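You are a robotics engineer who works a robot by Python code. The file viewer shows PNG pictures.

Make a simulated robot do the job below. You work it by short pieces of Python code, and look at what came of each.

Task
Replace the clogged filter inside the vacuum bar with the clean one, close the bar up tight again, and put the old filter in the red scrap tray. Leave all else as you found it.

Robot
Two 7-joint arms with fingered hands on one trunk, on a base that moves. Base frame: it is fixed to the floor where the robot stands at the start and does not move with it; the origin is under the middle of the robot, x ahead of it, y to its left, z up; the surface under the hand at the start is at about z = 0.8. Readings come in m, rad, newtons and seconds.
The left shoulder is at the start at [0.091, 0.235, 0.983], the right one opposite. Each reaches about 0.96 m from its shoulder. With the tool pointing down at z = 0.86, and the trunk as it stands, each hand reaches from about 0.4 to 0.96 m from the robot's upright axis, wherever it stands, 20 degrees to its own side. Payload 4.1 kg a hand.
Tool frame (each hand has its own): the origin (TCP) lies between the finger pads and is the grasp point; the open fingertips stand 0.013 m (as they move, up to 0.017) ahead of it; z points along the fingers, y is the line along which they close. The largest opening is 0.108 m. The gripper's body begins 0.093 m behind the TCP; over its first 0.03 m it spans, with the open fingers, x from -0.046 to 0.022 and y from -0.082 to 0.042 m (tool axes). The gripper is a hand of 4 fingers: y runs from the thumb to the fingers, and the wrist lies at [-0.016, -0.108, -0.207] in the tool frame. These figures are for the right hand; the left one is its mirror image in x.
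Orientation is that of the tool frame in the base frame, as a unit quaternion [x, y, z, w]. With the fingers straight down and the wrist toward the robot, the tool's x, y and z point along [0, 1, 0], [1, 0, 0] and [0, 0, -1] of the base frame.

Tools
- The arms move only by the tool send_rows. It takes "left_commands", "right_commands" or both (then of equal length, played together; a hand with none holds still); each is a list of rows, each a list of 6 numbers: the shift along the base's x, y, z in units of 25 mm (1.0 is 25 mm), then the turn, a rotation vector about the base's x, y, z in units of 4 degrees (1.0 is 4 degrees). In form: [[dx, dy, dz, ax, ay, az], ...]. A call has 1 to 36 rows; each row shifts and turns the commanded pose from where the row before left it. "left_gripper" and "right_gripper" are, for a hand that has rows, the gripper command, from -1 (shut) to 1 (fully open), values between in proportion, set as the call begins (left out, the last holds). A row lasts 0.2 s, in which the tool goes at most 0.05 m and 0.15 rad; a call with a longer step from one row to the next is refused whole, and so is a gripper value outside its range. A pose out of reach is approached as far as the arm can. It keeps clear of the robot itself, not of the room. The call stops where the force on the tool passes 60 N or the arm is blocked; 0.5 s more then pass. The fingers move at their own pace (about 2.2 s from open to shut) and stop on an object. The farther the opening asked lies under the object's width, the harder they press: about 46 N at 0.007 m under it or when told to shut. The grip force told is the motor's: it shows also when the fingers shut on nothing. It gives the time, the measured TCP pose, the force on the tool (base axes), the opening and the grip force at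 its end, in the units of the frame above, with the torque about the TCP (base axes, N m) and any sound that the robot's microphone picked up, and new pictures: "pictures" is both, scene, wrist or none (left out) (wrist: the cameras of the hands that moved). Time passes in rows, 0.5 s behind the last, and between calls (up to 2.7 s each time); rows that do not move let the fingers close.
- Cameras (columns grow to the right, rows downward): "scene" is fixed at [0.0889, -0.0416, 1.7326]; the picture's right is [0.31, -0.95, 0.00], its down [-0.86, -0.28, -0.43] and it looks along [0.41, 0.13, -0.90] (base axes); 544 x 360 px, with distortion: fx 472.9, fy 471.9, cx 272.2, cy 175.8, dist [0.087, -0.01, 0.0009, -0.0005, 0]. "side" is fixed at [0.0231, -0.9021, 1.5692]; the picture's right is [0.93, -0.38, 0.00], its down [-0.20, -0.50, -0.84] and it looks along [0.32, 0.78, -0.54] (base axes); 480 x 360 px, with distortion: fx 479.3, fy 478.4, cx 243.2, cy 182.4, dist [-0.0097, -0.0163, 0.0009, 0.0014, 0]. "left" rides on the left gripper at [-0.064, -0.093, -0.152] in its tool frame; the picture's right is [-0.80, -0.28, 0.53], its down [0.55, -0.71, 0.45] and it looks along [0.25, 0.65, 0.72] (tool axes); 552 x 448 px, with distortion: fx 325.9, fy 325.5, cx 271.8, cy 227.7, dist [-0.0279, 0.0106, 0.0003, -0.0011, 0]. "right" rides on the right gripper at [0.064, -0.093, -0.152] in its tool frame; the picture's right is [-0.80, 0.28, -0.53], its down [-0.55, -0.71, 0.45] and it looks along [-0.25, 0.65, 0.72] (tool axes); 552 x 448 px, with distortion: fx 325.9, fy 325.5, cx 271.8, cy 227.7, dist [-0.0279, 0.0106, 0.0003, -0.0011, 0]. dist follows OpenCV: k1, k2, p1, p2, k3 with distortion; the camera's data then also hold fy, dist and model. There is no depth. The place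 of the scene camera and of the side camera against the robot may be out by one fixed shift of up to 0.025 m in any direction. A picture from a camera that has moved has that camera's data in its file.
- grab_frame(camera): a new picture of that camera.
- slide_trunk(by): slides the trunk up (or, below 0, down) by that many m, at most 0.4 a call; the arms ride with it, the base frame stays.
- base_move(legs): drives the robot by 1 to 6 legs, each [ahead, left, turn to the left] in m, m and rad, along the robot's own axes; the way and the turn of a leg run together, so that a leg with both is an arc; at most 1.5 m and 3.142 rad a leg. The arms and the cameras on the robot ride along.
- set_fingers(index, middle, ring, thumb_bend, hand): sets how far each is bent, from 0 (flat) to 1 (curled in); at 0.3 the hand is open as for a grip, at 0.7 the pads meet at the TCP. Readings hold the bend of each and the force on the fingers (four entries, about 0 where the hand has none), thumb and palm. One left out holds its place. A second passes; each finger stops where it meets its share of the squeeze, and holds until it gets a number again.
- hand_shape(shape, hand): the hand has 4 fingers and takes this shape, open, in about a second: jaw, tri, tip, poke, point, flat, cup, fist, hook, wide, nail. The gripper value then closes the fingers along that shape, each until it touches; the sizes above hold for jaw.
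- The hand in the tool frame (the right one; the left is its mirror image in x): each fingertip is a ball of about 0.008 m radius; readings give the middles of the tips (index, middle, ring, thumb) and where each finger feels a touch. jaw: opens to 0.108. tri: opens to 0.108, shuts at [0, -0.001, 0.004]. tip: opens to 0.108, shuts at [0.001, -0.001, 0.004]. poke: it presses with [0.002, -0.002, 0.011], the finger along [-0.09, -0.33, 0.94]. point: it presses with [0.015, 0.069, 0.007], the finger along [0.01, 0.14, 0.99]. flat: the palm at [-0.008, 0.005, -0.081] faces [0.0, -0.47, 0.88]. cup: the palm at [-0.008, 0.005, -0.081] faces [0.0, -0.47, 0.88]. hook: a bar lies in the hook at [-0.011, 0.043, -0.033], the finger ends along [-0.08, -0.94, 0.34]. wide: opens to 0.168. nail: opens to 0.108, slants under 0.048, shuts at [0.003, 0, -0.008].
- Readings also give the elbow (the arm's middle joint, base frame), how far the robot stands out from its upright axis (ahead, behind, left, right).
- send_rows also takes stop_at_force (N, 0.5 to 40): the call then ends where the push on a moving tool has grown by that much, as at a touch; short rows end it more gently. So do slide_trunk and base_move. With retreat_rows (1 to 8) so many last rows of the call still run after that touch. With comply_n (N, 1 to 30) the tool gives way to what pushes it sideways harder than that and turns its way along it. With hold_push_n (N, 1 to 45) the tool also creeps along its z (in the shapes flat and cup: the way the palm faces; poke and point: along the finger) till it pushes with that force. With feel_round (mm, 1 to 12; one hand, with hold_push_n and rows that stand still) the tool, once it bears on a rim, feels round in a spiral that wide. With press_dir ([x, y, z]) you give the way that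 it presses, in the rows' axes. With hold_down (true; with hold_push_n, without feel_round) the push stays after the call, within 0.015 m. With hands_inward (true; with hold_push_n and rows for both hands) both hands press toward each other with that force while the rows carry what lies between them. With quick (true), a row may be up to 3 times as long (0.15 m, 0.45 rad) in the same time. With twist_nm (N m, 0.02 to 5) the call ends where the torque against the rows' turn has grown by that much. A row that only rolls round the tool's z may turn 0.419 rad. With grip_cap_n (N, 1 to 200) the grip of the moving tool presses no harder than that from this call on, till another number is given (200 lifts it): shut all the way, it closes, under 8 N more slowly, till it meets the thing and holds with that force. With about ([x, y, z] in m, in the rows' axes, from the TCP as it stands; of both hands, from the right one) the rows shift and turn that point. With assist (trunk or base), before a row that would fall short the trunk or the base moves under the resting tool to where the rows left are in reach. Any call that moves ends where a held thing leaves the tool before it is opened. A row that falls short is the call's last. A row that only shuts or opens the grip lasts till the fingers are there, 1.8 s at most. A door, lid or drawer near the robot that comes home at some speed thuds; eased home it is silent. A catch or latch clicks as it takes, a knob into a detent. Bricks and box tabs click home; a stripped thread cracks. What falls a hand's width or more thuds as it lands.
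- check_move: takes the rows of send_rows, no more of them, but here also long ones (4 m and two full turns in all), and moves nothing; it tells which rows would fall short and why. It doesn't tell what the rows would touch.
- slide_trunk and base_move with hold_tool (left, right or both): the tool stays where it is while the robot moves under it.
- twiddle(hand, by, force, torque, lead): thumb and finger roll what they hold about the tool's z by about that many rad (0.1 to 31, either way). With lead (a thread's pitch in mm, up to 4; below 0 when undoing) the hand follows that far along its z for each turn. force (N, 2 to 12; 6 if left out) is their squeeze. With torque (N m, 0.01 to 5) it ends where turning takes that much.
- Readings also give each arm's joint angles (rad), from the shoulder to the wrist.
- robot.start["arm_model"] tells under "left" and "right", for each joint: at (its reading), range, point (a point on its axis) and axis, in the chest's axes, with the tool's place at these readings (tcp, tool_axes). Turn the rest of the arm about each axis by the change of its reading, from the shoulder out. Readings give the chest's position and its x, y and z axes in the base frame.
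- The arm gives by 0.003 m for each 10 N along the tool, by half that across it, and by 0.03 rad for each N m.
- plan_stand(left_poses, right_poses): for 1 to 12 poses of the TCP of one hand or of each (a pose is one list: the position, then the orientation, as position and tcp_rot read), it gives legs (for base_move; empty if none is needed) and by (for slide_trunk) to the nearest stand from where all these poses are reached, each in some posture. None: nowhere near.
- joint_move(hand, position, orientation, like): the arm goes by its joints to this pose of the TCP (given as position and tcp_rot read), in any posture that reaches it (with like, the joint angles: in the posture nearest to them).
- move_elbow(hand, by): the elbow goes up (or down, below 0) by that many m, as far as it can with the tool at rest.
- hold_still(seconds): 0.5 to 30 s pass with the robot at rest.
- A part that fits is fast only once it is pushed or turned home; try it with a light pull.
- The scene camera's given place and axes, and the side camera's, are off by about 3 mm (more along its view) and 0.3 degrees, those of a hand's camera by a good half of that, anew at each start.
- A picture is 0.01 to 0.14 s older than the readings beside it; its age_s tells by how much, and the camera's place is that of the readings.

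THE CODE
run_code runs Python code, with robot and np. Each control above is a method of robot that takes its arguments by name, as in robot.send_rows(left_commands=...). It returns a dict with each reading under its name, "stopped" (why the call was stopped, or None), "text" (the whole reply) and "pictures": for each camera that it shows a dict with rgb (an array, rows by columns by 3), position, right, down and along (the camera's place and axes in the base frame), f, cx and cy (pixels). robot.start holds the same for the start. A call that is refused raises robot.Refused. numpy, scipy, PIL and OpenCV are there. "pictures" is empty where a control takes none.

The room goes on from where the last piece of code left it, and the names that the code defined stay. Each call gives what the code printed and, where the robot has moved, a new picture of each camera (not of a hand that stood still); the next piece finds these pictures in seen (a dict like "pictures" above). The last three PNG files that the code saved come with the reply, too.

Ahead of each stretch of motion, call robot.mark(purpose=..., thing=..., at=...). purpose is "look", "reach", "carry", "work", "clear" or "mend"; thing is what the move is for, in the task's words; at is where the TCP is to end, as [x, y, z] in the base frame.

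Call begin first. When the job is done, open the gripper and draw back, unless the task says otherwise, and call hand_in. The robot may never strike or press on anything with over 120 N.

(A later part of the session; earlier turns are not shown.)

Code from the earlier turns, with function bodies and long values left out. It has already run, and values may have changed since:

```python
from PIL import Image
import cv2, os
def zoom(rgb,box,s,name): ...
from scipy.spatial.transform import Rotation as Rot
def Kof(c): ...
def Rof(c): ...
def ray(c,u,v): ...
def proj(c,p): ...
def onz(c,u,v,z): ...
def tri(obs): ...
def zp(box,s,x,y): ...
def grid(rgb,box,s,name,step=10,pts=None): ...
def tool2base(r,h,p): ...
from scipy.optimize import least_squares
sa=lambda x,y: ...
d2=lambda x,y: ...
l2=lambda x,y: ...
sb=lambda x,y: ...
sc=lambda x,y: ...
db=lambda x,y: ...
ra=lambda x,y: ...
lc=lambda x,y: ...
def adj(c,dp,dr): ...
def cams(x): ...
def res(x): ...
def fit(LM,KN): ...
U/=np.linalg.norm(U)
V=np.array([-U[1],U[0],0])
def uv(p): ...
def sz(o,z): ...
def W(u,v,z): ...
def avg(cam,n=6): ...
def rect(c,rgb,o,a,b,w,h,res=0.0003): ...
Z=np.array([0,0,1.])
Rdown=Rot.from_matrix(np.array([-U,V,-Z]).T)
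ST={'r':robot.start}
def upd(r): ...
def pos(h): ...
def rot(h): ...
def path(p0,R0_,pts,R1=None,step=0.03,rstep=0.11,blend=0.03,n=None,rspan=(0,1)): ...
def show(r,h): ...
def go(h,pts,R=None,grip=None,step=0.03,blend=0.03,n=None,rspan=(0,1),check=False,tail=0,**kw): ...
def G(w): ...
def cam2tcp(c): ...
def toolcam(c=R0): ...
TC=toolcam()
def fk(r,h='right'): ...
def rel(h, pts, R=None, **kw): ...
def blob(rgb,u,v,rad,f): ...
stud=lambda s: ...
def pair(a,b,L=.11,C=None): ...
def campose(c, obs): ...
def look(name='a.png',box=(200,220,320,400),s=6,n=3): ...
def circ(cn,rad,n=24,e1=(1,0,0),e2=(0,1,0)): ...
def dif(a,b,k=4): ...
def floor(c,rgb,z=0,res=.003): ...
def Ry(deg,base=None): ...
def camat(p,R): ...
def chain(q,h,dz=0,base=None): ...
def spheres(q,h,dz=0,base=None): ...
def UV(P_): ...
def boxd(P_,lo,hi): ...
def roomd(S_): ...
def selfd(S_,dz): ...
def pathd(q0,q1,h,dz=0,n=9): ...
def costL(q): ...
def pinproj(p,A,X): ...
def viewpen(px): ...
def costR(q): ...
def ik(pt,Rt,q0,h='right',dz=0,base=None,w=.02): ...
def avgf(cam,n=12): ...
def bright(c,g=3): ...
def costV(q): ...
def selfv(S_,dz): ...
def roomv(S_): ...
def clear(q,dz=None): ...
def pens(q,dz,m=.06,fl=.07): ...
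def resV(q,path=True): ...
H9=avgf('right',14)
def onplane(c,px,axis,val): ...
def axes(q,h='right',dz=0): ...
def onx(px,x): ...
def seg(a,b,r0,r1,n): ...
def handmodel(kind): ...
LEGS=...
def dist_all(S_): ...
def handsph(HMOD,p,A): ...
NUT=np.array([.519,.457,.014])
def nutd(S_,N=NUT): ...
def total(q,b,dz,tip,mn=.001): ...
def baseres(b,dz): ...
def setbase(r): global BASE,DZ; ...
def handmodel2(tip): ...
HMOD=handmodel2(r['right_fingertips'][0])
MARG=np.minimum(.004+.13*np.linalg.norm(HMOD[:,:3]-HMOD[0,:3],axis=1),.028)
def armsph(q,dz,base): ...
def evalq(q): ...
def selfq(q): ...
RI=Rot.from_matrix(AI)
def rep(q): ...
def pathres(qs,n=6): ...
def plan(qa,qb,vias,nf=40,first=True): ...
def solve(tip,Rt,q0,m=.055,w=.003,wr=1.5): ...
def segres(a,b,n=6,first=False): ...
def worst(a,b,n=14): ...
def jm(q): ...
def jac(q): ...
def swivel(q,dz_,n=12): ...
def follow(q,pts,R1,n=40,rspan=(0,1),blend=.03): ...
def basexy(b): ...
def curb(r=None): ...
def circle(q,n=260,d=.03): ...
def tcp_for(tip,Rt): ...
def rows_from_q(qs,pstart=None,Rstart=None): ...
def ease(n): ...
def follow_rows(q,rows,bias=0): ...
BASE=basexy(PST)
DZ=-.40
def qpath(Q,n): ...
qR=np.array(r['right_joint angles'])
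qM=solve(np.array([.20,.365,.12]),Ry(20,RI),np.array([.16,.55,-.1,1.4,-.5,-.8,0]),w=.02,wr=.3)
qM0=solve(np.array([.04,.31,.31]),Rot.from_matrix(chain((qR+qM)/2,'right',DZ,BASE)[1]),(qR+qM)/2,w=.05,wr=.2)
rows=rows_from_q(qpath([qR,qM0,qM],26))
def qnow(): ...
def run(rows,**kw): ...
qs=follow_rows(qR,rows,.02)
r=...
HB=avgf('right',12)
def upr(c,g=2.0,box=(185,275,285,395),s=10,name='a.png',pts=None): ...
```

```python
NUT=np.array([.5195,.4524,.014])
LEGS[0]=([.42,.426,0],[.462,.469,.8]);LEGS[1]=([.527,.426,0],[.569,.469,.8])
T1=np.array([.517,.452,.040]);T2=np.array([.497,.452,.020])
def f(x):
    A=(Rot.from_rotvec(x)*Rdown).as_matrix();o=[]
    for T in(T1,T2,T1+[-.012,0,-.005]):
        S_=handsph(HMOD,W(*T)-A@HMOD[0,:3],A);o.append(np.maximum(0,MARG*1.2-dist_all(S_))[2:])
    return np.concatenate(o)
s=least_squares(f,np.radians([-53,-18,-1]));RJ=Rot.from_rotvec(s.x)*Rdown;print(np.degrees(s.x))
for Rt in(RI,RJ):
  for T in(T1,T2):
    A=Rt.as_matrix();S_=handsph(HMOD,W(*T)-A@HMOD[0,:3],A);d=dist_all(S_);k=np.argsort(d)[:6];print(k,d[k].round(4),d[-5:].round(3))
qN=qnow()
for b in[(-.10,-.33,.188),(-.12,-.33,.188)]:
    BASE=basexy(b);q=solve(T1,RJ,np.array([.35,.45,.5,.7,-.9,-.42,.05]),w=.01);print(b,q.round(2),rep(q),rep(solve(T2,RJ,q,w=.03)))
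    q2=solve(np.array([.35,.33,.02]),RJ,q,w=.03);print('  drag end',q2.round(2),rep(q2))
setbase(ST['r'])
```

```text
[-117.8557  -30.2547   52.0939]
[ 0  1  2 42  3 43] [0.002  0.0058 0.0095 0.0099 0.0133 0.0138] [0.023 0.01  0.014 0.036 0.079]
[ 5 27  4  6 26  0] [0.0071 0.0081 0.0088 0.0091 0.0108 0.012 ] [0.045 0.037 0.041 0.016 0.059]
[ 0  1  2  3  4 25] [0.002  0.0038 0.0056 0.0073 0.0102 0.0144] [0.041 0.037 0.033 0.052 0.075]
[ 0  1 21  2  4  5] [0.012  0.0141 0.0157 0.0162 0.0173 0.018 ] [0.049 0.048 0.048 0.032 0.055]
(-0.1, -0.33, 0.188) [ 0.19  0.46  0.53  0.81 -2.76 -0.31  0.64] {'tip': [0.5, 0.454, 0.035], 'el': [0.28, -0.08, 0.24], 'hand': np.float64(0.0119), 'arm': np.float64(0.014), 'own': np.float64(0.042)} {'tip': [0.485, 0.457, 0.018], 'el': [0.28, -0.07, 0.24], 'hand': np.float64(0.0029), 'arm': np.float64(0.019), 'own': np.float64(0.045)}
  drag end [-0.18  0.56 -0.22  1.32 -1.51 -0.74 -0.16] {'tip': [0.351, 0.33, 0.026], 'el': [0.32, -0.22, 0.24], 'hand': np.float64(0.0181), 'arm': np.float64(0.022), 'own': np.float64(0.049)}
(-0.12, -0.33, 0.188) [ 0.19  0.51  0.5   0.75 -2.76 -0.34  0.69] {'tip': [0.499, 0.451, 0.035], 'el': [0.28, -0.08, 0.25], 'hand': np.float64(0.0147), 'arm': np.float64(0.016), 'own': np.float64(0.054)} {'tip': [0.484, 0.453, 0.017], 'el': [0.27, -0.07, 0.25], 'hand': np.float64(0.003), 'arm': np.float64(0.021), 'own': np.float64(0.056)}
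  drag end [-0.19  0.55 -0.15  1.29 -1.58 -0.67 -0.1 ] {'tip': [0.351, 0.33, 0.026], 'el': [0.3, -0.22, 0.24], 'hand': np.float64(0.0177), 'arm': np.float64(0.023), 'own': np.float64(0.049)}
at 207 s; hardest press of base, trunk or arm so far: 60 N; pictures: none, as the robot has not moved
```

```python
BASE=basexy((-.11,-.33,.188))
def f(x):
    Rt=Rot.from_rotvec(x[:3])*Rdown;A=Rt.as_matrix();o=[]
    for T in(T1,T2):
        S_=handsph(HMOD,W(*T)-A@HMOD[0,:3],A);o.append(np.maximum(0,MARG*1.1-dist_all(S_))[2:])
    Sa_,Sh,p,A2=evalq(x[3:])
    return np.r_[np.concatenate(o),3*(UV(Sh[:1])[0]-T1),Rot.from_matrix(A2@A.T).as_rotvec(),np.maximum(0,.05-dist_all(Sa_)),.005*(x[3:]-[.35,.45,.5,.7,-.9,-.42,.05])]
s=least_squares(f,np.r_[np.radians([-53,-18,-1]),.35,.45,.5,.7,-.9,-.42,.05]);RJ=Rot.from_rotvec(s.x[:3])*Rdown;qJ=s.x[3:];print(np.degrees(s.x[:3]),qJ,rep(qJ))
for T in(T1,T2):
    A=RJ.as_matrix();S_=handsph(HMOD,W(*T)-A@HMOD[0,:3],A);d=dist_all(S_);k=np.argsort(d)[:6];print(k,d[k].round(4),d[-5:].round(3))
print('finger dir',UV(S_[:1])[0]-UV(S_[10:11])[0])
for x in circle(qJ,110): print('  ',x.round(2),rep(x))
setbase(ST['r']);print('here',rep(qJ))
pJ=chain(qJ,'right',DZ,BASE)[0][7];p0=pos('right')
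rows=path(p0,rot('right'),[pJ+.015*Z],RJ,step=.02)
for q in follow_rows(qnow(),rows,0)[::2]: print('  ',q.round(2),rep(q))
print(robot.check_move(right_commands=rows)['text'])
```

```text
[-103.1324  -16.4589   35.5764] [ 0.2339  0.4784  0.3701  0.7222 -1.8109 -0.412   0.1343] {'tip': [0.517, 0.452, 0.04], 'el': [0.27, -0.06, 0.25], 'hand': np.float64(0.002), 'arm': np.float64(0.05), 'own': np.float64(0.053)}
[ 0  1  2  3  4 25] [0.002  0.0055 0.009  0.0125 0.0163 0.0199] [0.029 0.031 0.042 0.049 0.08 ]
[5 4 6 0 3 1] [0.0085 0.0099 0.0106 0.012  0.014  0.0144] [0.054 0.059 0.07  0.029 0.06 ]
finger dir [ 0.0439  0.0828 -0.0325]
   [ 0.67  1.03 -1.86  0.9  -0.23 -1.05  0.68] {'tip': [0.517, 0.452, 0.04], 'el': [0.36, 0.03, 0.41], 'hand': np.float64(0.002), 'arm': np.float64(-0.028), 'own': np.float64(0.207)}
   [ 0.43  0.98 -1.27  0.83 -0.53 -0.96  0.46] {'tip': [0.517, 0.452, 0.04], 'el': [0.37, -0.01, 0.36], 'hand': np.float64(0.002), 'arm': np.float64(-0.043), 'own': np.float64(0.166)}
   [ 0.27  0.84 -0.69  0.77 -0.88 -0.81  0.26] {'tip': [0.517, 0.452, 0.04], 'el': [0.35, -0.04, 0.32], 'hand': np.float64(0.002), 'arm': np.float64(-0.024), 'own': np.float64(0.125)}
   [ 0.21  0.66 -0.15  0.72 -1.3  -0.62  0.14] {'tip': [0.517, 0.452, 0.04], 'el': [0.31, -0.06, 0.28], 'hand': np.float64(0.002), 'arm': np.float64(0.017), 'own': np.float64(0.082)}
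   [ 0.24  0.47  0.39  0.72 -1.83 -0.4   0.14] {'tip': [0.517, 0.452, 0.04], 'el': [0.27, -0.06, 0.25], 'hand': np.float64(0.002), 'arm': np.float64(0.051), 'own': np.float64(0.052)}
   [ 0.23  0.48  0.35  0.72 -1.79 -0.42  0.13] {'tip': [0.517, 0.452, 0.04], 'el': [0.27, -0.06, 0.25], 'hand': np.float64(0.002), 'arm': np.float64(0.049), 'own': np.float64(0.054)}
   [ 0.29  0.35  0.78  0.79 -2.39 -0.23  0.33] {'tip': [0.517, 0.452, 0.04], 'el': [0.23, -0.05, 0.24], 'hand': np.float64(0.002), 'arm': np.float64(0.057), 'own': np.float64(0.04)}
here {'tip': [0.384, 0.351, 0.04], 'el': [0.13, -0.16, 0.25], 'hand': np.float64(0.032), 'arm': np.float64(0.053), 'own': np.float64(0.053)}
   [ 0.09  0.42  0.08  1.42 -0.45 -0.68 -0.16] {'tip': [0.2, 0.366, 0.12], 'el': [0.12, -0.22, 0.22], 'hand': np.float64(0.0912), 'arm': np.float64(0.127), 'own': np.float64(0.016)}
   [ 0.1   0.43  0.07  1.39 -0.5  -0.68 -0.17] {'tip': [0.211, 0.366, 0.114], 'el': [0.12, -0.21, 0.22], 'hand': np.float64(0.0962), 'arm': np.float64(0.127), 'own': np.float64(0.02)}
   [ 0.11  0.47  0.06  1.29 -0.63 -0.66 -0.2 ] {'tip': [0.244, 0.364, 0.098], 'el': [0.13, -0.21, 0.23], 'hand': np.float64(0.0905), 'arm': np.float64(0.129), 'own': np.float64(0.03)}
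   [ 0.13  0.5   0.04  1.17 -0.8  -0.63 -0.19] {'tip': [0.282, 0.362, 0.083], 'el': [0.14, -0.2, 0.24], 'hand': np.float64(0.0748), 'arm': np.float64(0.107), 'own': np.float64(0.04)}
   [ 0.15  0.55  0.02  1.02 -1.   -0.59 -0.13] {'tip': [0.324, 0.358, 0.069], 'el': [0.16, -0.19, 0.25], 'hand': np.float64(0.0606), 'arm': np.float64(0.086), 'own': np.float64(0.053)}
   [ 0.17  0.61 -0.03  0.86 -1.21 -0.59 -0.01] {'tip': [0.367, 0.353, 0.057], 'el': [0.17, -0.18, 0.26], 'hand': np.float64(0.0492), 'arm': np.float64(0.069), 'own': np.float64(0.07)}
   [ 0.19  0.64 -0.07  0.79 -1.29 -0.6   0.04] {'tip': [0.383, 0.351, 0.054], 'el': [0.18, -0.17, 0.27], 'hand': np.float64(0.0456), 'arm': np.float64(0.064), 'own': np.float64(0.078)}
every row is in reach
right fingertips at the last pose, as now bent (base frame): [[0.854, -0.144, 0.057], [0.758, -0.145, 0.127], [0.759, -0.134, 0.14], [0.8, -0.165, 0.093]]
at 207 s; hardest press of base, trunk or arm so far: 60 N; pictures: scene, side
```

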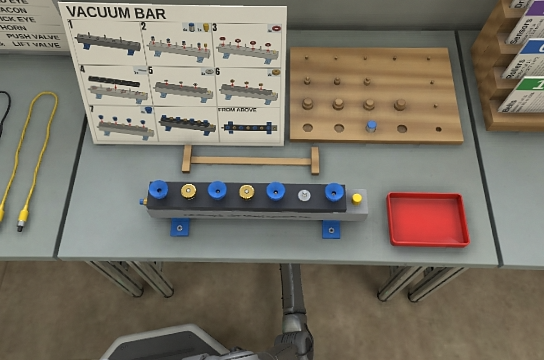

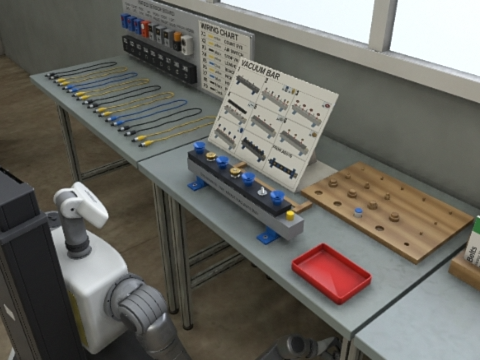

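```python
r=run(rows)
if r['stopped'] is None:
    r=upd(robot.move_elbow(hand='right',by=-0.025));show(r,'right');setbase(r);print(qnow(),rep(qnow()))
HC=avgf('right',6);grid(bright(HC,1.8),(0,0,552,448),2,'a.png',20,proj(HC,[W(*NUT),W(.462,.426,.03),W(.527,.426,.03)]))
def tipnow(r=None):
    r=r or ST['r'];return uv(tool2base(r,'right',r['right_fingertips'][0]))
print(tipnow(),curb())
b=curb();q=qnow()
for d in np.linspace(0,1,5):
    BASE=basexy(b+d*np.array([.133,.101,0]));print(rep(q))
setbase(ST['r'])
```

```text
t 209.9 stopped None | uv [0.4152 0.2772 0.127 ] rot err [-103.28  -16.35   35.27] F [0.1, -0.6, 0.0] T [-0.01, 0.0, 0.01] open 0.0536 ff 0.1 [0.0, 0.0, 0.0, 0.0, 0.1, 0.1]
   > right joints allow a turn about the tool's z of: [0.873, -1.222]
   > hardest press of base, trunk or arm so far: 60 N
   > stops so far: 1
[ 0.188  0.642 -0.086  0.794 -1.276 -0.614  0.047] {'tip': [0.383, 0.349, 0.053], 'el': [0.18, -0.17, 0.27], 'hand': np.float64(0.0451), 'arm': np.float64(0.062), 'own': np.float64(0.078)}
t 211.1 stopped None | uv [0.4135 0.2767 0.1251] rot err [-103.16  -16.24   35.33] F [-0.2, -0.9, -0.7] T [-0.02, -0.02, -0.01] open 0.0536 ff 0.0 [0.0, 0.0, 0.1, 0.1, 0.0, 0.0]
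   > hardest press of base, trunk or arm so far: 60 N
   > stops so far: 1
[ 0.204  0.51   0.257  0.784 -1.587 -0.464  0.014] {'tip': [0.385, 0.349, 0.053], 'el': [0.14, -0.17, 0.25], 'hand': np.float64(0.0451), 'arm': np.float64(0.061), 'own': np.float64(0.053)}
[0.3811 0.3501 0.0562] [-0.2462 -0.4245  0.1877]
{'tip': [0.382, 0.355, 0.053], 'el': [0.14, -0.16, 0.25], 'hand': np.float64(0.0451), 'arm': np.float64(0.061), 'own': np.float64(0.053)}
{'tip': [0.415, 0.38, 0.053], 'el': [0.17, -0.14, 0.25], 'hand': np.float64(0.0383), 'arm': np.float64(0.061), 'own': np.float64(0.053)}
{'tip': [0.448, 0.405, 0.053], 'el': [0.21, -0.11, 0.25], 'hand': np.float64(0.0128), 'arm': np.float64(0.061), 'own': np.float64(0.053)}
{'tip': [0.482, 0.43, 0.053], 'el': [0.24, -0.09, 0.25], 'hand': np.float64(0.0066), 'arm': np.float64(0.061), 'own': np.float64(0.053)}
{'tip': [0.515, 0.456, 0.053], 'el': [0.27, -0.06, 0.25], 'hand': np.float64(0.0042), 'arm': np.float64(0.05), 'own': np.float64(0.053)}
at 211 s; hardest press of base, trunk or arm so far: 60 N; pictures: scene, right, side, a.png
```

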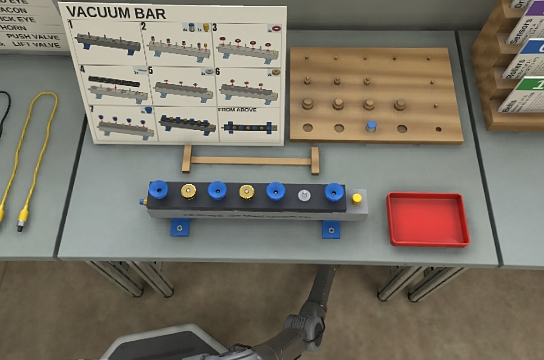

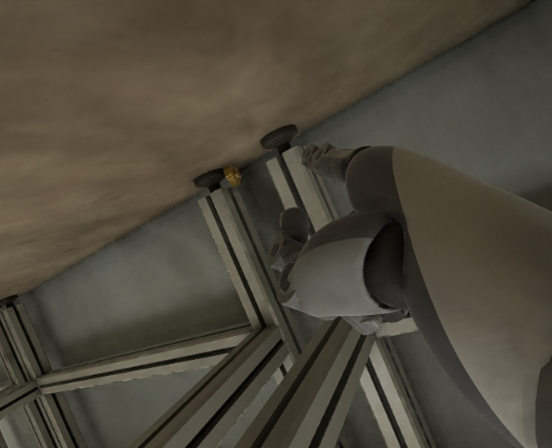

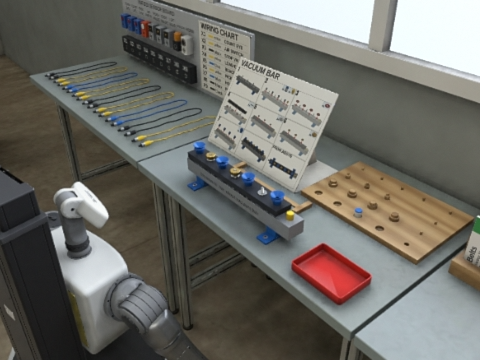

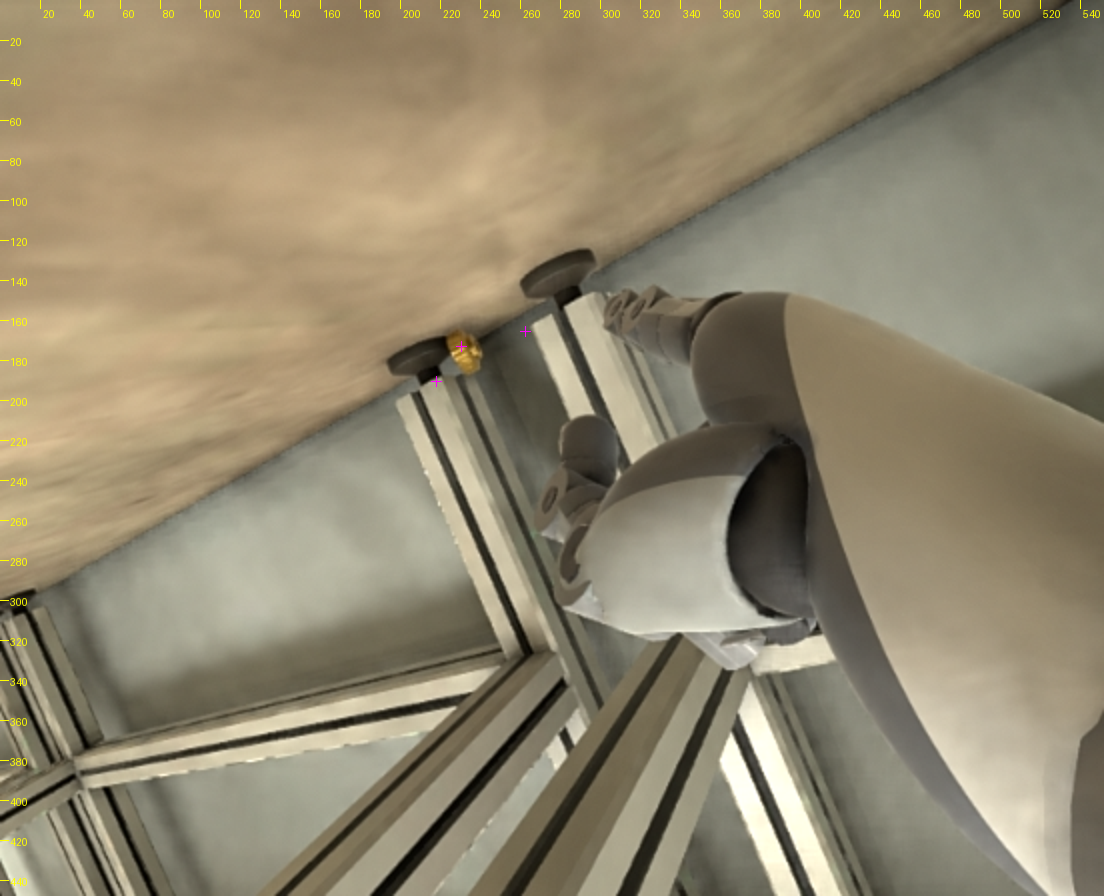

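```python
def bmove(du,dv,turn=0,**kw):
    h=curb()[2];a=-np.sin(h)*du+np.cos(h)*dv;l=-np.cos(h)*du-np.sin(h)*dv
    r=upd(robot.base_move(legs=[[float(a),float(l),float(turn)]],**kw));show(r,'right');setbase(r);print('base',curb(),'tip',tipnow(),rep(qnow()));return r
r=bmove(.105,.048,stop_at_force=6)
def lookf(box=(200,90,400,250),s=6,name='a.png',g=2.0):
    c=avgf('right',8);grid(bright(c,g),box,s,name,10,np.vstack([proj(c,[W(*NUT),W(.462,.426,.03),W(.527,.426,.03)]),proj(TC,ST['r']['right_fingertips'][0])]));return c
HD=lookf()
```

```text
t 214.1 stopped None | uv [0.5231 0.3233 0.1265] rot err [-103.13  -16.23   35.21] F [0.7, 0.0, -0.5] T [0.03, 0.01, 0.0] open 0.0536 ff 0.1 [0.1, 0.0, 0.1, 0.0, 0.0, 0.1]
   > hardest press of base, trunk or arm so far: 60 N
   > stops so far: 1
base [-0.1357 -0.3776  0.1863] tip [0.4908 0.3969 0.0577] {'tip': [0.491, 0.397, 0.053], 'el': [0.25, -0.12, 0.25], 'hand': np.float64(0.0284), 'arm': np.float64(0.057), 'own': np.float64(0.053)}
at 214 s; hardest press of base, trunk or arm so far: 60 N; pictures: scene, right, left, side, a.png
```

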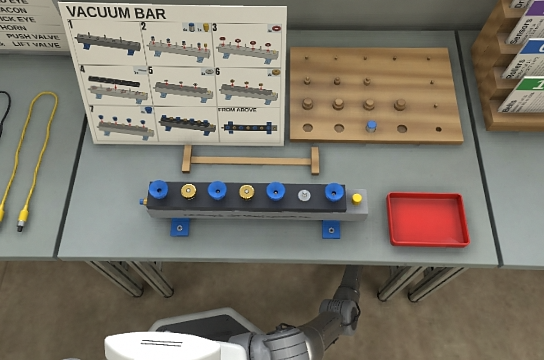

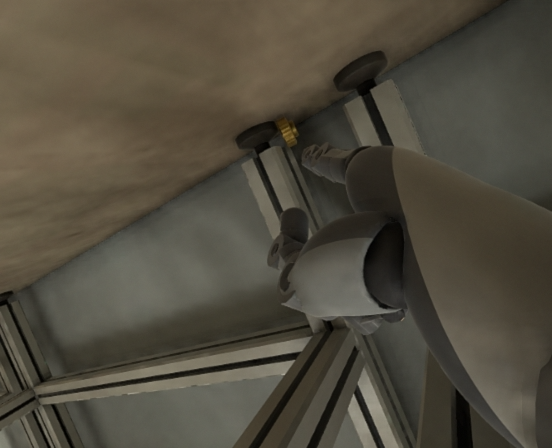

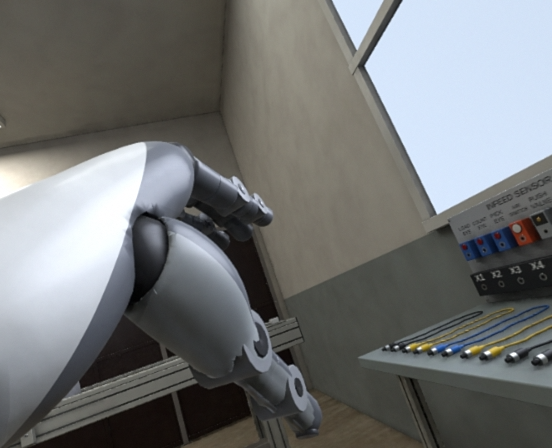

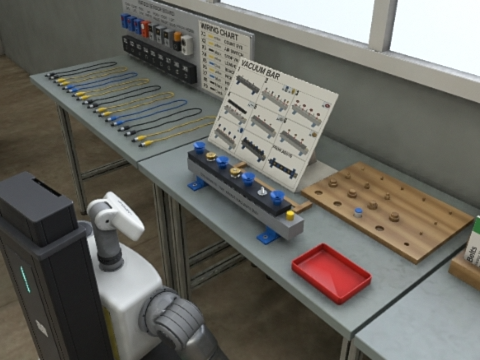

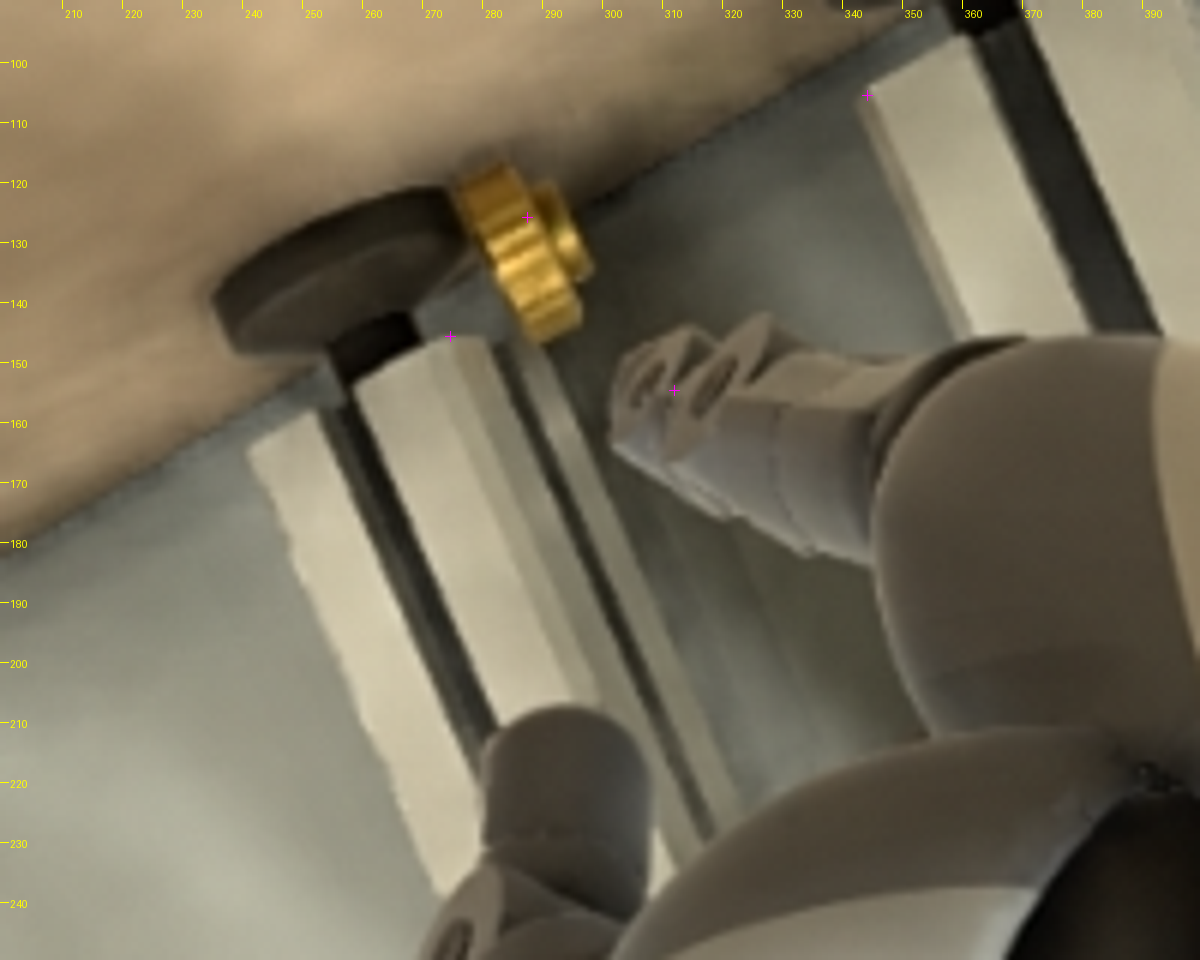

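```python
r=bmove(.014,.056,stop_at_force=4)
HE=lookf((220,40,400,220))
```

```text
t 215.9 stopped None | uv [0.5363 0.3781 0.1258] rot err [-103.13  -16.23   35.21] F [0.2, 0.7, -0.9] T [-0.01, -0.01, 0.0] open 0.0536 ff 0.0 [0.0, 0.1, 0.1, 0.1, 0.0, 0.1]
   > hardest press of base, trunk or arm so far: 60 N
   > stops so far: 1
base [-0.1239 -0.3244  0.1862] tip [0.504  0.4516 0.057 ] {'tip': [0.505, 0.452, 0.053], 'el': [0.26, -0.07, 0.25], 'hand': np.float64(0.0136), 'arm': np.float64(0.057), 'own': np.float64(0.053)}
at 216 s; hardest press of base, trunk or arm so far: 60 N; pictures: scene, right, left, side, a.png
```

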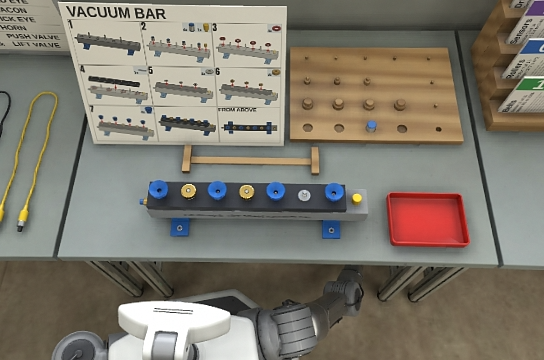

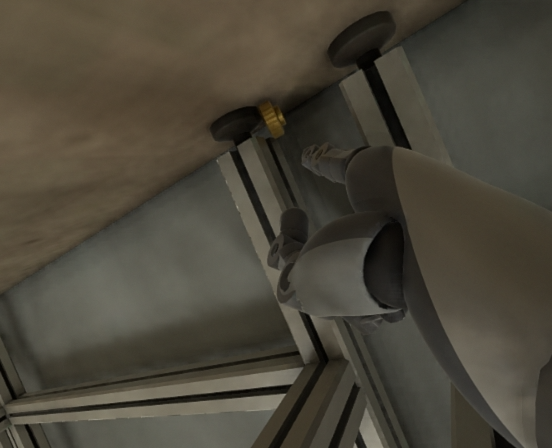

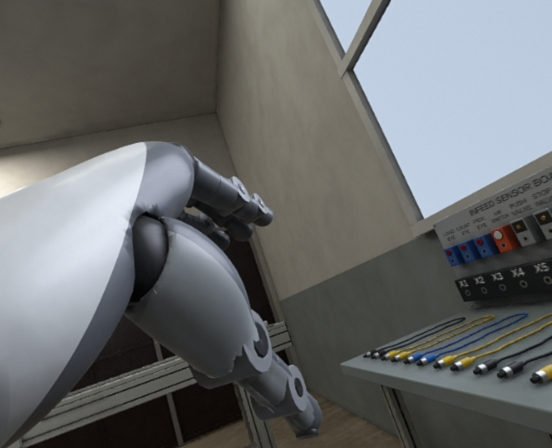

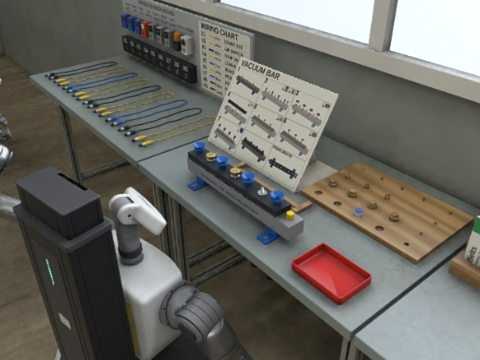

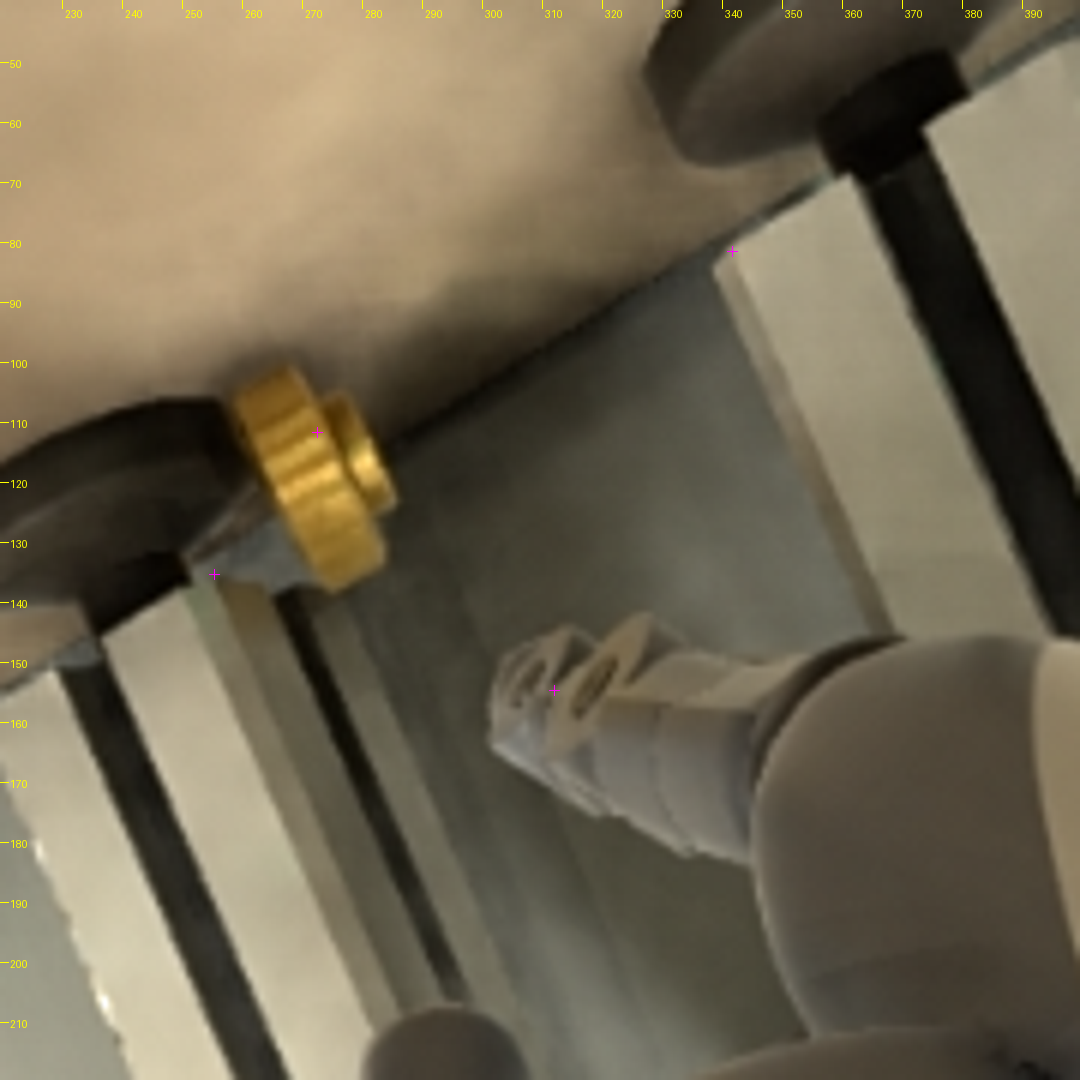

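```python
c=HE
print('cam tcp',uv(cam2tcp(c)[0]))
pt,qt=cam2tcp(c);tipc=uv(pt+qt.apply(ST['r']['right_fingertips'][0]));print('tip via cam',tipc)
for nm,px in[('disc centre',(270.5,119)),('rim top mid',(279.5,136)),('rim top left',(283.5,133.5)),('rim top right',(275.5,138.3)),('rim bottom',(263,102)),('hub',(281,115))]:
    print(nm,onplane(c,px,1,.4524))
print('tip px',onplane(c,(311,157),1,tipc[1]))
print('leg2',onplane(c,(251.5,136.5),1,.426),onplane(c,(266,139),1,.444),'leg1',onplane(c,(340.5,82),1,.426))
p,e=tri([(HB,218.3,346),(HD,285.7,132),(HE,270.5,119)]);print(uv(p),e)
```

```text
cam tcp [0.5372 0.3788 0.1245]
tip via cam [0.5049 0.4522 0.0556]
disc centre [0.5233 0.4524 0.0178]
rim top mid [0.5221 0.4524 0.0322]
rim top left [0.5185 0.4524 0.0321]
rim top right [0.5258 0.4524 0.0321]
rim bottom [0.5234 0.4524 0.004 ]
hub [0.5145 0.4524 0.0195]
tip px [0.5063 0.4522 0.0568]
leg2 [0.53   0.426  0.0293] [0.5292 0.444  0.0311] leg1 [0.4626 0.426  0.0299]
[0.5235 0.4528 0.0171] [0.0013, 0.0007, 0.0005]
at 216 s; hardest press of base, trunk or arm so far: 60 N; pictures: none, as the robot has not moved
```

```python
def line(d,n): return [np.r_[(d[0]*U+d[1]*V+d[2]*Z)/.025/n,0,0,0].tolist()]*n
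r=run(line((.0125,0,-.010),4)+line((0,0,-.011),11),stop_at_force=1.5);print(tipnow(),r.get('right_touch'))
HF=lookf((240,70,380,210),7)
```

```text
t 220.1 stopped None | uv [0.5489 0.3787 0.1042] rot err [-103.13  -16.23   35.21] F [-0.1, 0.1, -1.2] T [0.01, -0.01, 0.01] open 0.0536 ff 0.0 [0.0, 0.1, 0.0, 0.0, 0.1, 0.0]
   > right joints allow a turn about the tool's z of: [0.524, 0.0]
   > hardest press of base, trunk or arm so far: 60 N
   > stops so far: 1
[ 0.234  0.567  0.168  0.648 -1.679 -0.485  0.225] {'tip': [0.518, 0.453, 0.034], 'el': [0.28, -0.05, 0.26], 'hand': np.float64(0.0012), 'arm': np.float64(0.041), 'own': np.float64(0.07)}
[0.5166 0.4523 0.0354] None
at 220 s; hardest press of base, trunk or arm so far: 60 N; pictures: scene, right, side, a.png
```

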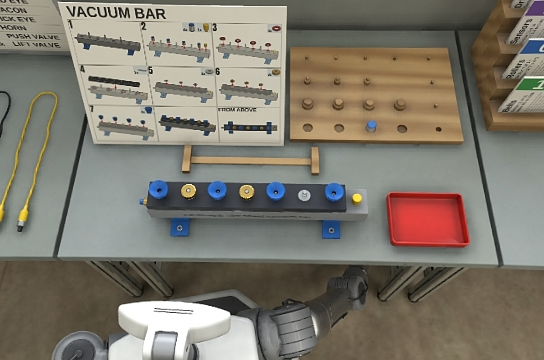

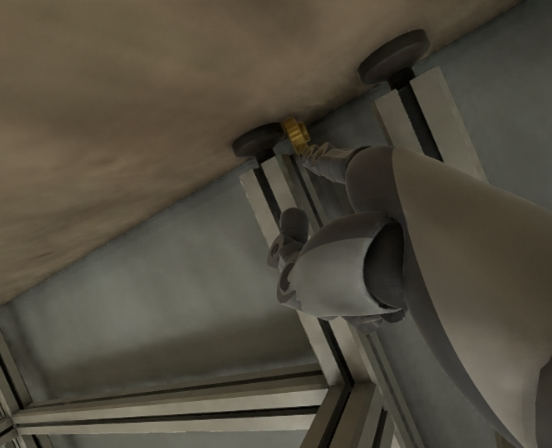

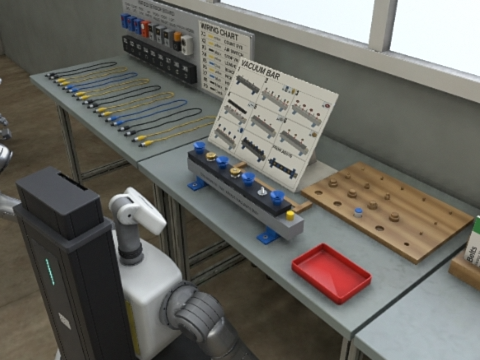

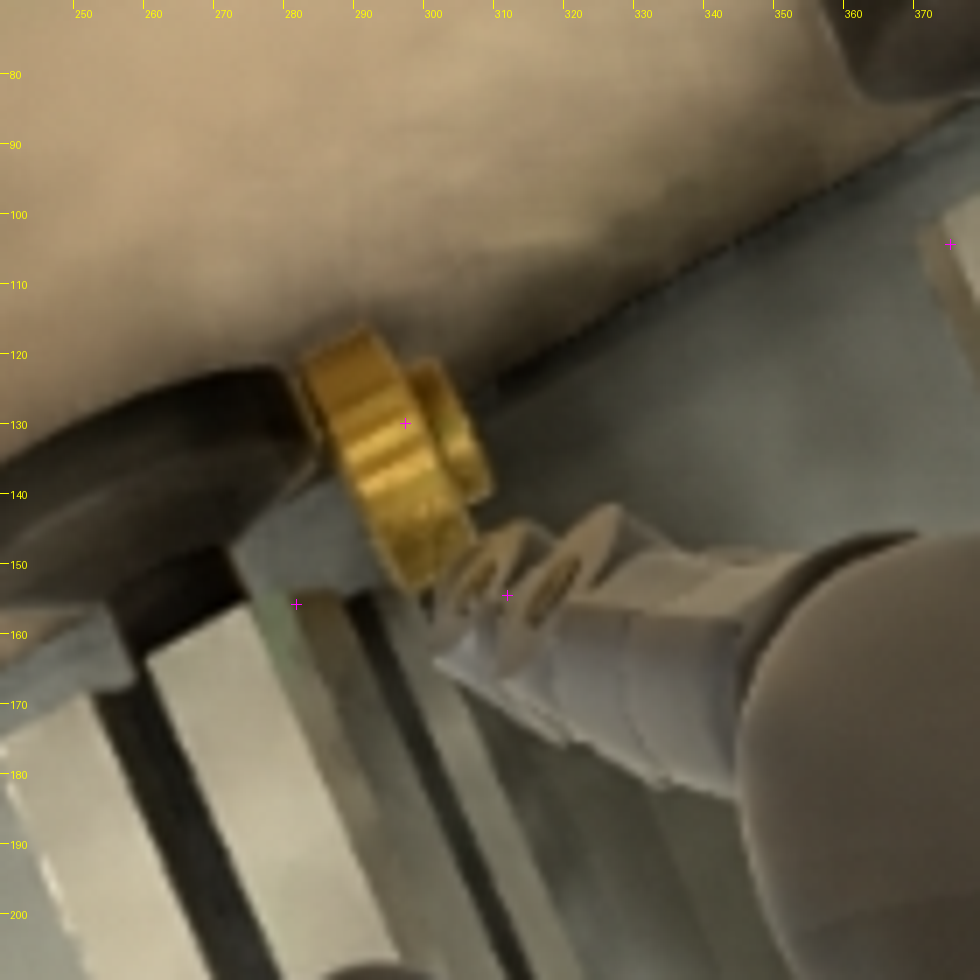

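```python
def brassmask(c,u,v,rad=26,s=6):
    x0,y0=int(u)-rad,int(v)-rad;sub=cv2.resize(c['f32'][y0:y0+2*rad,x0:x0+2*rad].astype(np.float32),None,fx=s,fy=s,interpolation=cv2.INTER_CUBIC)
    sat=(sub[...,0]-sub[...,2])/(sub[...,0]+1);m=(sat>.52).astype(np.uint8);m=cv2.morphologyEx(m,cv2.MORPH_CLOSE,np.ones((7,7),np.uint8))
    n,lab,stt,cen=cv2.connectedComponentsWithStats(m);k=1+np.argmax(stt[1:,4]);cn=cv2.convexHull(np.argwhere(lab==k)[:,::-1].astype(np.int32))[:,0]
    return (cn+.5)/s-.5+[x0,y0]
DIRS=np.array([[np.cos(a),np.sin(a)] for a in np.linspace(0,2*np.pi,16,endpoint=False)])
VW=[(H9,(417,49),(383.7,42),(432.5,53.7)),(HB,(218,344),(219.5,316.4),(220.2,371.4)),(HD,(287,131),(365.4,95.4),(255.9,155.9)),(HE,(272,118),(367.6,65.4),(232.9,149.6))]
SUP=[(brassmask(c,*n)@DIRS.T).max(0) for c,n,a,b in VW]
def nutpts(x):
    cn=np.array(x[:3]);R_,t,rh,th_=x[3:7];a=np.linspace(0,2*np.pi,40,endpoint=False);o=[]
    for du,rr in((t/2,R_),(-t/2,R_),(-t/2-th_,rh)): o+=[W(cn[0]+du,cn[1]+rr*np.cos(k),cn[2]+rr*np.sin(k)) for k in a]
    return np.array(o)
def f(x):
    o=[]
    for i,(c,n,a,b) in enumerate(VW):
        cc=adj(c,x[13+3*i:16+3*i],np.zeros(3));o+=list(x[13+3*i:16+3*i]/.003)
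        o+=list(((proj(cc,nutpts(x))@DIRS.T).max(0)+.3-SUP[i])/.7)+list((proj(cc,W(*x[7:10]))-a)/.5)+list((proj(cc,W(*x[10:13]))-b)/.5)
    return np.r_[o,(x[8]-x[11])/.0005,(x[9]-x[12])/.0005]
s=least_squares(f,np.r_[.523,.455,.015,.0135,.009,.007,.004,.441,.426,.03,.548,.426,.03,np.zeros(12)],x_scale=.001);print(s.cost,s.x[:13]);print((s.x[13:].reshape(4,3)@np.array([U,V,Z]).T))
NF=s.x
cc=adj(HE,s.x[22:25],np.zeros(3));pt,qt=cam2tcp(cc);print('tip at HE',uv(pt+qt.apply(ST['r']['right_fingertips'][0])))
print(proj(adj(HF,s.x[22:25],np.zeros(3)),W(*s.x[10:13])))
```

```text
595.4637974026227 [0.5423 0.4739 0.0063 0.0169 0.0056 0.0103 0.013  0.4495 0.4502 0.0214 0.5637 0.45   0.021 ]
[[ 0.0037  0.0031  0.0032]
 [-0.0049  0.0081 -0.0015]
 [ 0.0004 -0.0053 -0.0018]
 [ 0.0008 -0.0059  0.0001]]
tip at HE [0.5057 0.4463 0.0557]
[257.2248 164.8327]
at 220 s; hardest press of base, trunk or arm so far: 60 N; pictures: none, as the robot has not moved
```

```python
def brassmask(c,u,v,rad=26,s=6,th=.6,lo=0):
    x0,y0=int(u)-rad,int(v)-rad;sub=cv2.resize(c['f32'][y0:y0+2*rad,x0:x0+2*rad].astype(np.float32),None,fx=s,fy=s,interpolation=cv2.INTER_CUBIC)
    ch=sub[...,0]-sub[...,2];m=(ch>np.percentile(ch,40)*.45+.55*np.median(ch[rad*s-15:rad*s+15,rad*s-15:rad*s+15])*.62).astype(np.uint8)&((ch/(sub[...,0]+1))>.45)
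    m=cv2.morphologyEx(m.astype(np.uint8),cv2.MORPH_OPEN,np.ones((5,5),np.uint8))
    n,lab,stt,cen=cv2.connectedComponentsWithStats(m);k=lab[rad*s,rad*s] or 1+np.argmax(stt[1:,4]);cn=cv2.convexHull(np.argwhere(lab==k)[:,::-1].astype(np.int32))[:,0]
    im=np.clip(sub*2,0,255).astype(np.uint8).copy();cv2.polylines(im,[cn],True,(255,0,255),1);MS.append(im)
    return (cn+.5)/s-.5+[x0,y0]
MS=[];SUP=[(brassmask(c,*n)@DIRS.T).max(0) for c,n,a,b in VW];Image.fromarray(np.hstack(MS)).save('a.png')
s=least_squares(f,np.r_[.523,.455,.015,.0135,.009,.007,.004,.441,.426,.03,.548,.426,.03,np.zeros(12)],x_scale=.001,loss='soft_l1');print(s.cost,s.x[:13]);print((s.x[13:].reshape(4,3)@np.array([U,V,Z]).T))
cc=adj(HE,s.x[22:25],np.zeros(3));pt,qt=cam2tcp(cc);print('tip at HE',uv(pt+qt.apply(ST['r']['right_fingertips'][0])))
```

```text
21.66074626298297 [0.5231 0.4569 0.0155 0.0132 0.004  0.0073 0.005  0.4448 0.4326 0.027  0.55   0.4324 0.0269]
[[ 0.0018 -0.0003  0.0018]
 [ 0.0013  0.0013  0.0008]
 [-0.0014 -0.0006 -0.0013]
 [-0.0016 -0.0004 -0.0012]]
tip at HE [0.5033 0.4519 0.0544]
at 220 s; hardest press of base, trunk or arm so far: 60 N; pictures: a.png
```

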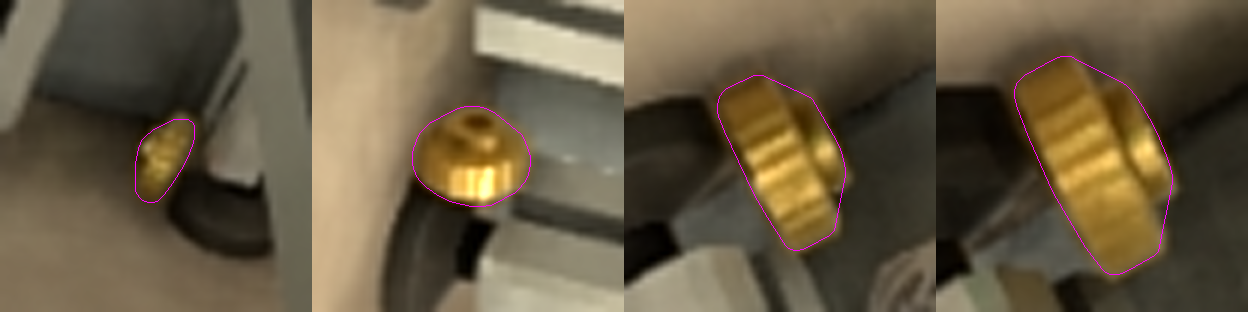

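```python
r=run(line((.001,.002,.005),2)+line((.0025,.005,0),3)+line((0,0,-.009),12),stop_at_force=1.5,);print(tipnow(),r.get('right_touch'))
HG=lookf((240,70,380,210),7)
```

```text
t 223.7 stopped stopped in row 16 (right hand): the force on the tool changed by as much as was asked; the commanded pose now lies on the row's line, as far along as the tool got | uv [0.5523 0.3868 0.1071] rot err [-102.83  -16.86   34.75] F [-0.6, 3.0, 3.6] T [0.39, -0.18, 0.16] open 0.0632 ff 2.2 [4.3, 0.0, 0.1, 0.0, 0.0, 0.0]
   > right_touch: [[0.0194, 0.1142, -0.0341], -, -, -]
   > right joints allow a turn about the tool's z of: [0.524, 0.0]
   > hardest press of base, trunk or arm so far: 60 N
   > stops so far: 1
   > stopped in row 16 (right hand): the force on the tool changed by as much as was asked; the commanded pose now lies on the row's line, as far along as the tool got
[ 0.258  0.585  0.141  0.604 -1.698 -0.485  0.283] {'tip': [0.519, 0.46, 0.034], 'el': [0.28, -0.04, 0.27], 'hand': np.float64(-0.0002), 'arm': np.float64(0.037), 'own': np.float64(0.078)}
[0.5063 0.4647 0.0294] [[0.0194, 0.1142, -0.0341], None, None, None]
at 225 s; hardest press of base, trunk or arm so far: 60 N; pictures: scene, right, side, a.png
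```

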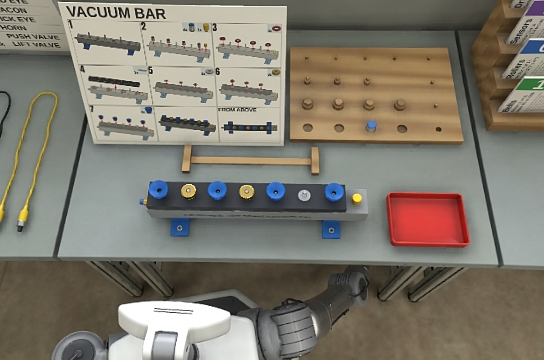

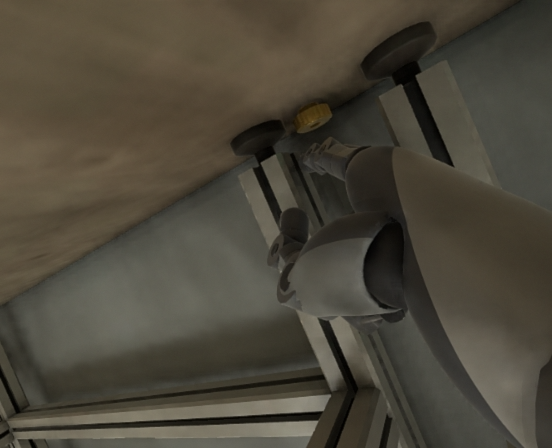

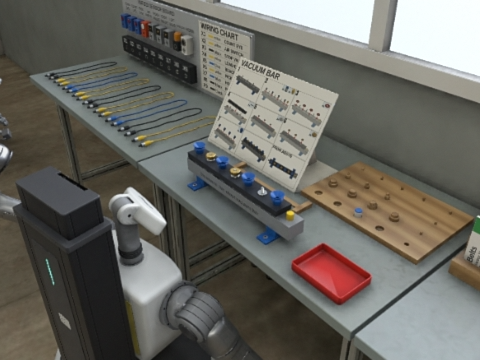

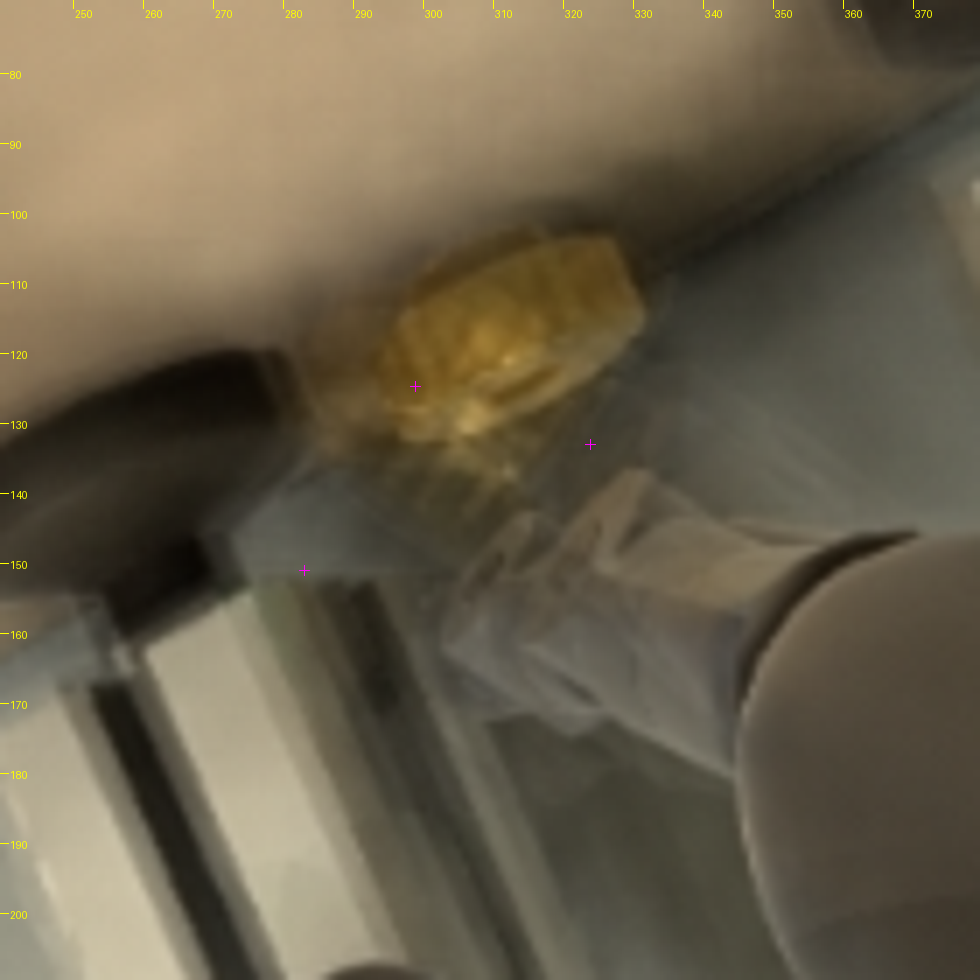

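```python
r=upd(robot.hold_still(seconds=1));show(r,'right');print(tipnow(),r['right_fingertips'],r['right_bend'])
HG=lookf((240,70,380,210),7)
```

```text
t 225.7 stopped None | uv [0.554  0.3856 0.1043] rot err [-103.13  -16.23   35.21] F [-0.4, 0.0, -0.1] T [-0.01, 0.02, 0.0] open 0.0544 ff 0.1 [0.1, 0.0, 0.0, 0.0, 0.1, 0.1]
   > left_mean force: [-0.01, -0.08, -0.35]
   > right_mean force: [-0.15, -0.21, -0.03]
   > hardest press of base, trunk or arm so far: 60 N
   > stops so far: 1
[0.519  0.4594 0.0337] [[0.0125, 0.1038, -0.0269], [-0.0112, -0.0081, -0.0606], [-0.0277, -0.0099, -0.0663], [0.0114, 0.0335, -0.0286]] [0.0, 0.99, 1.0, 0.99]
at 226 s; hardest press of base, trunk or arm so far: 60 N; pictures: scene, side, a.png
```

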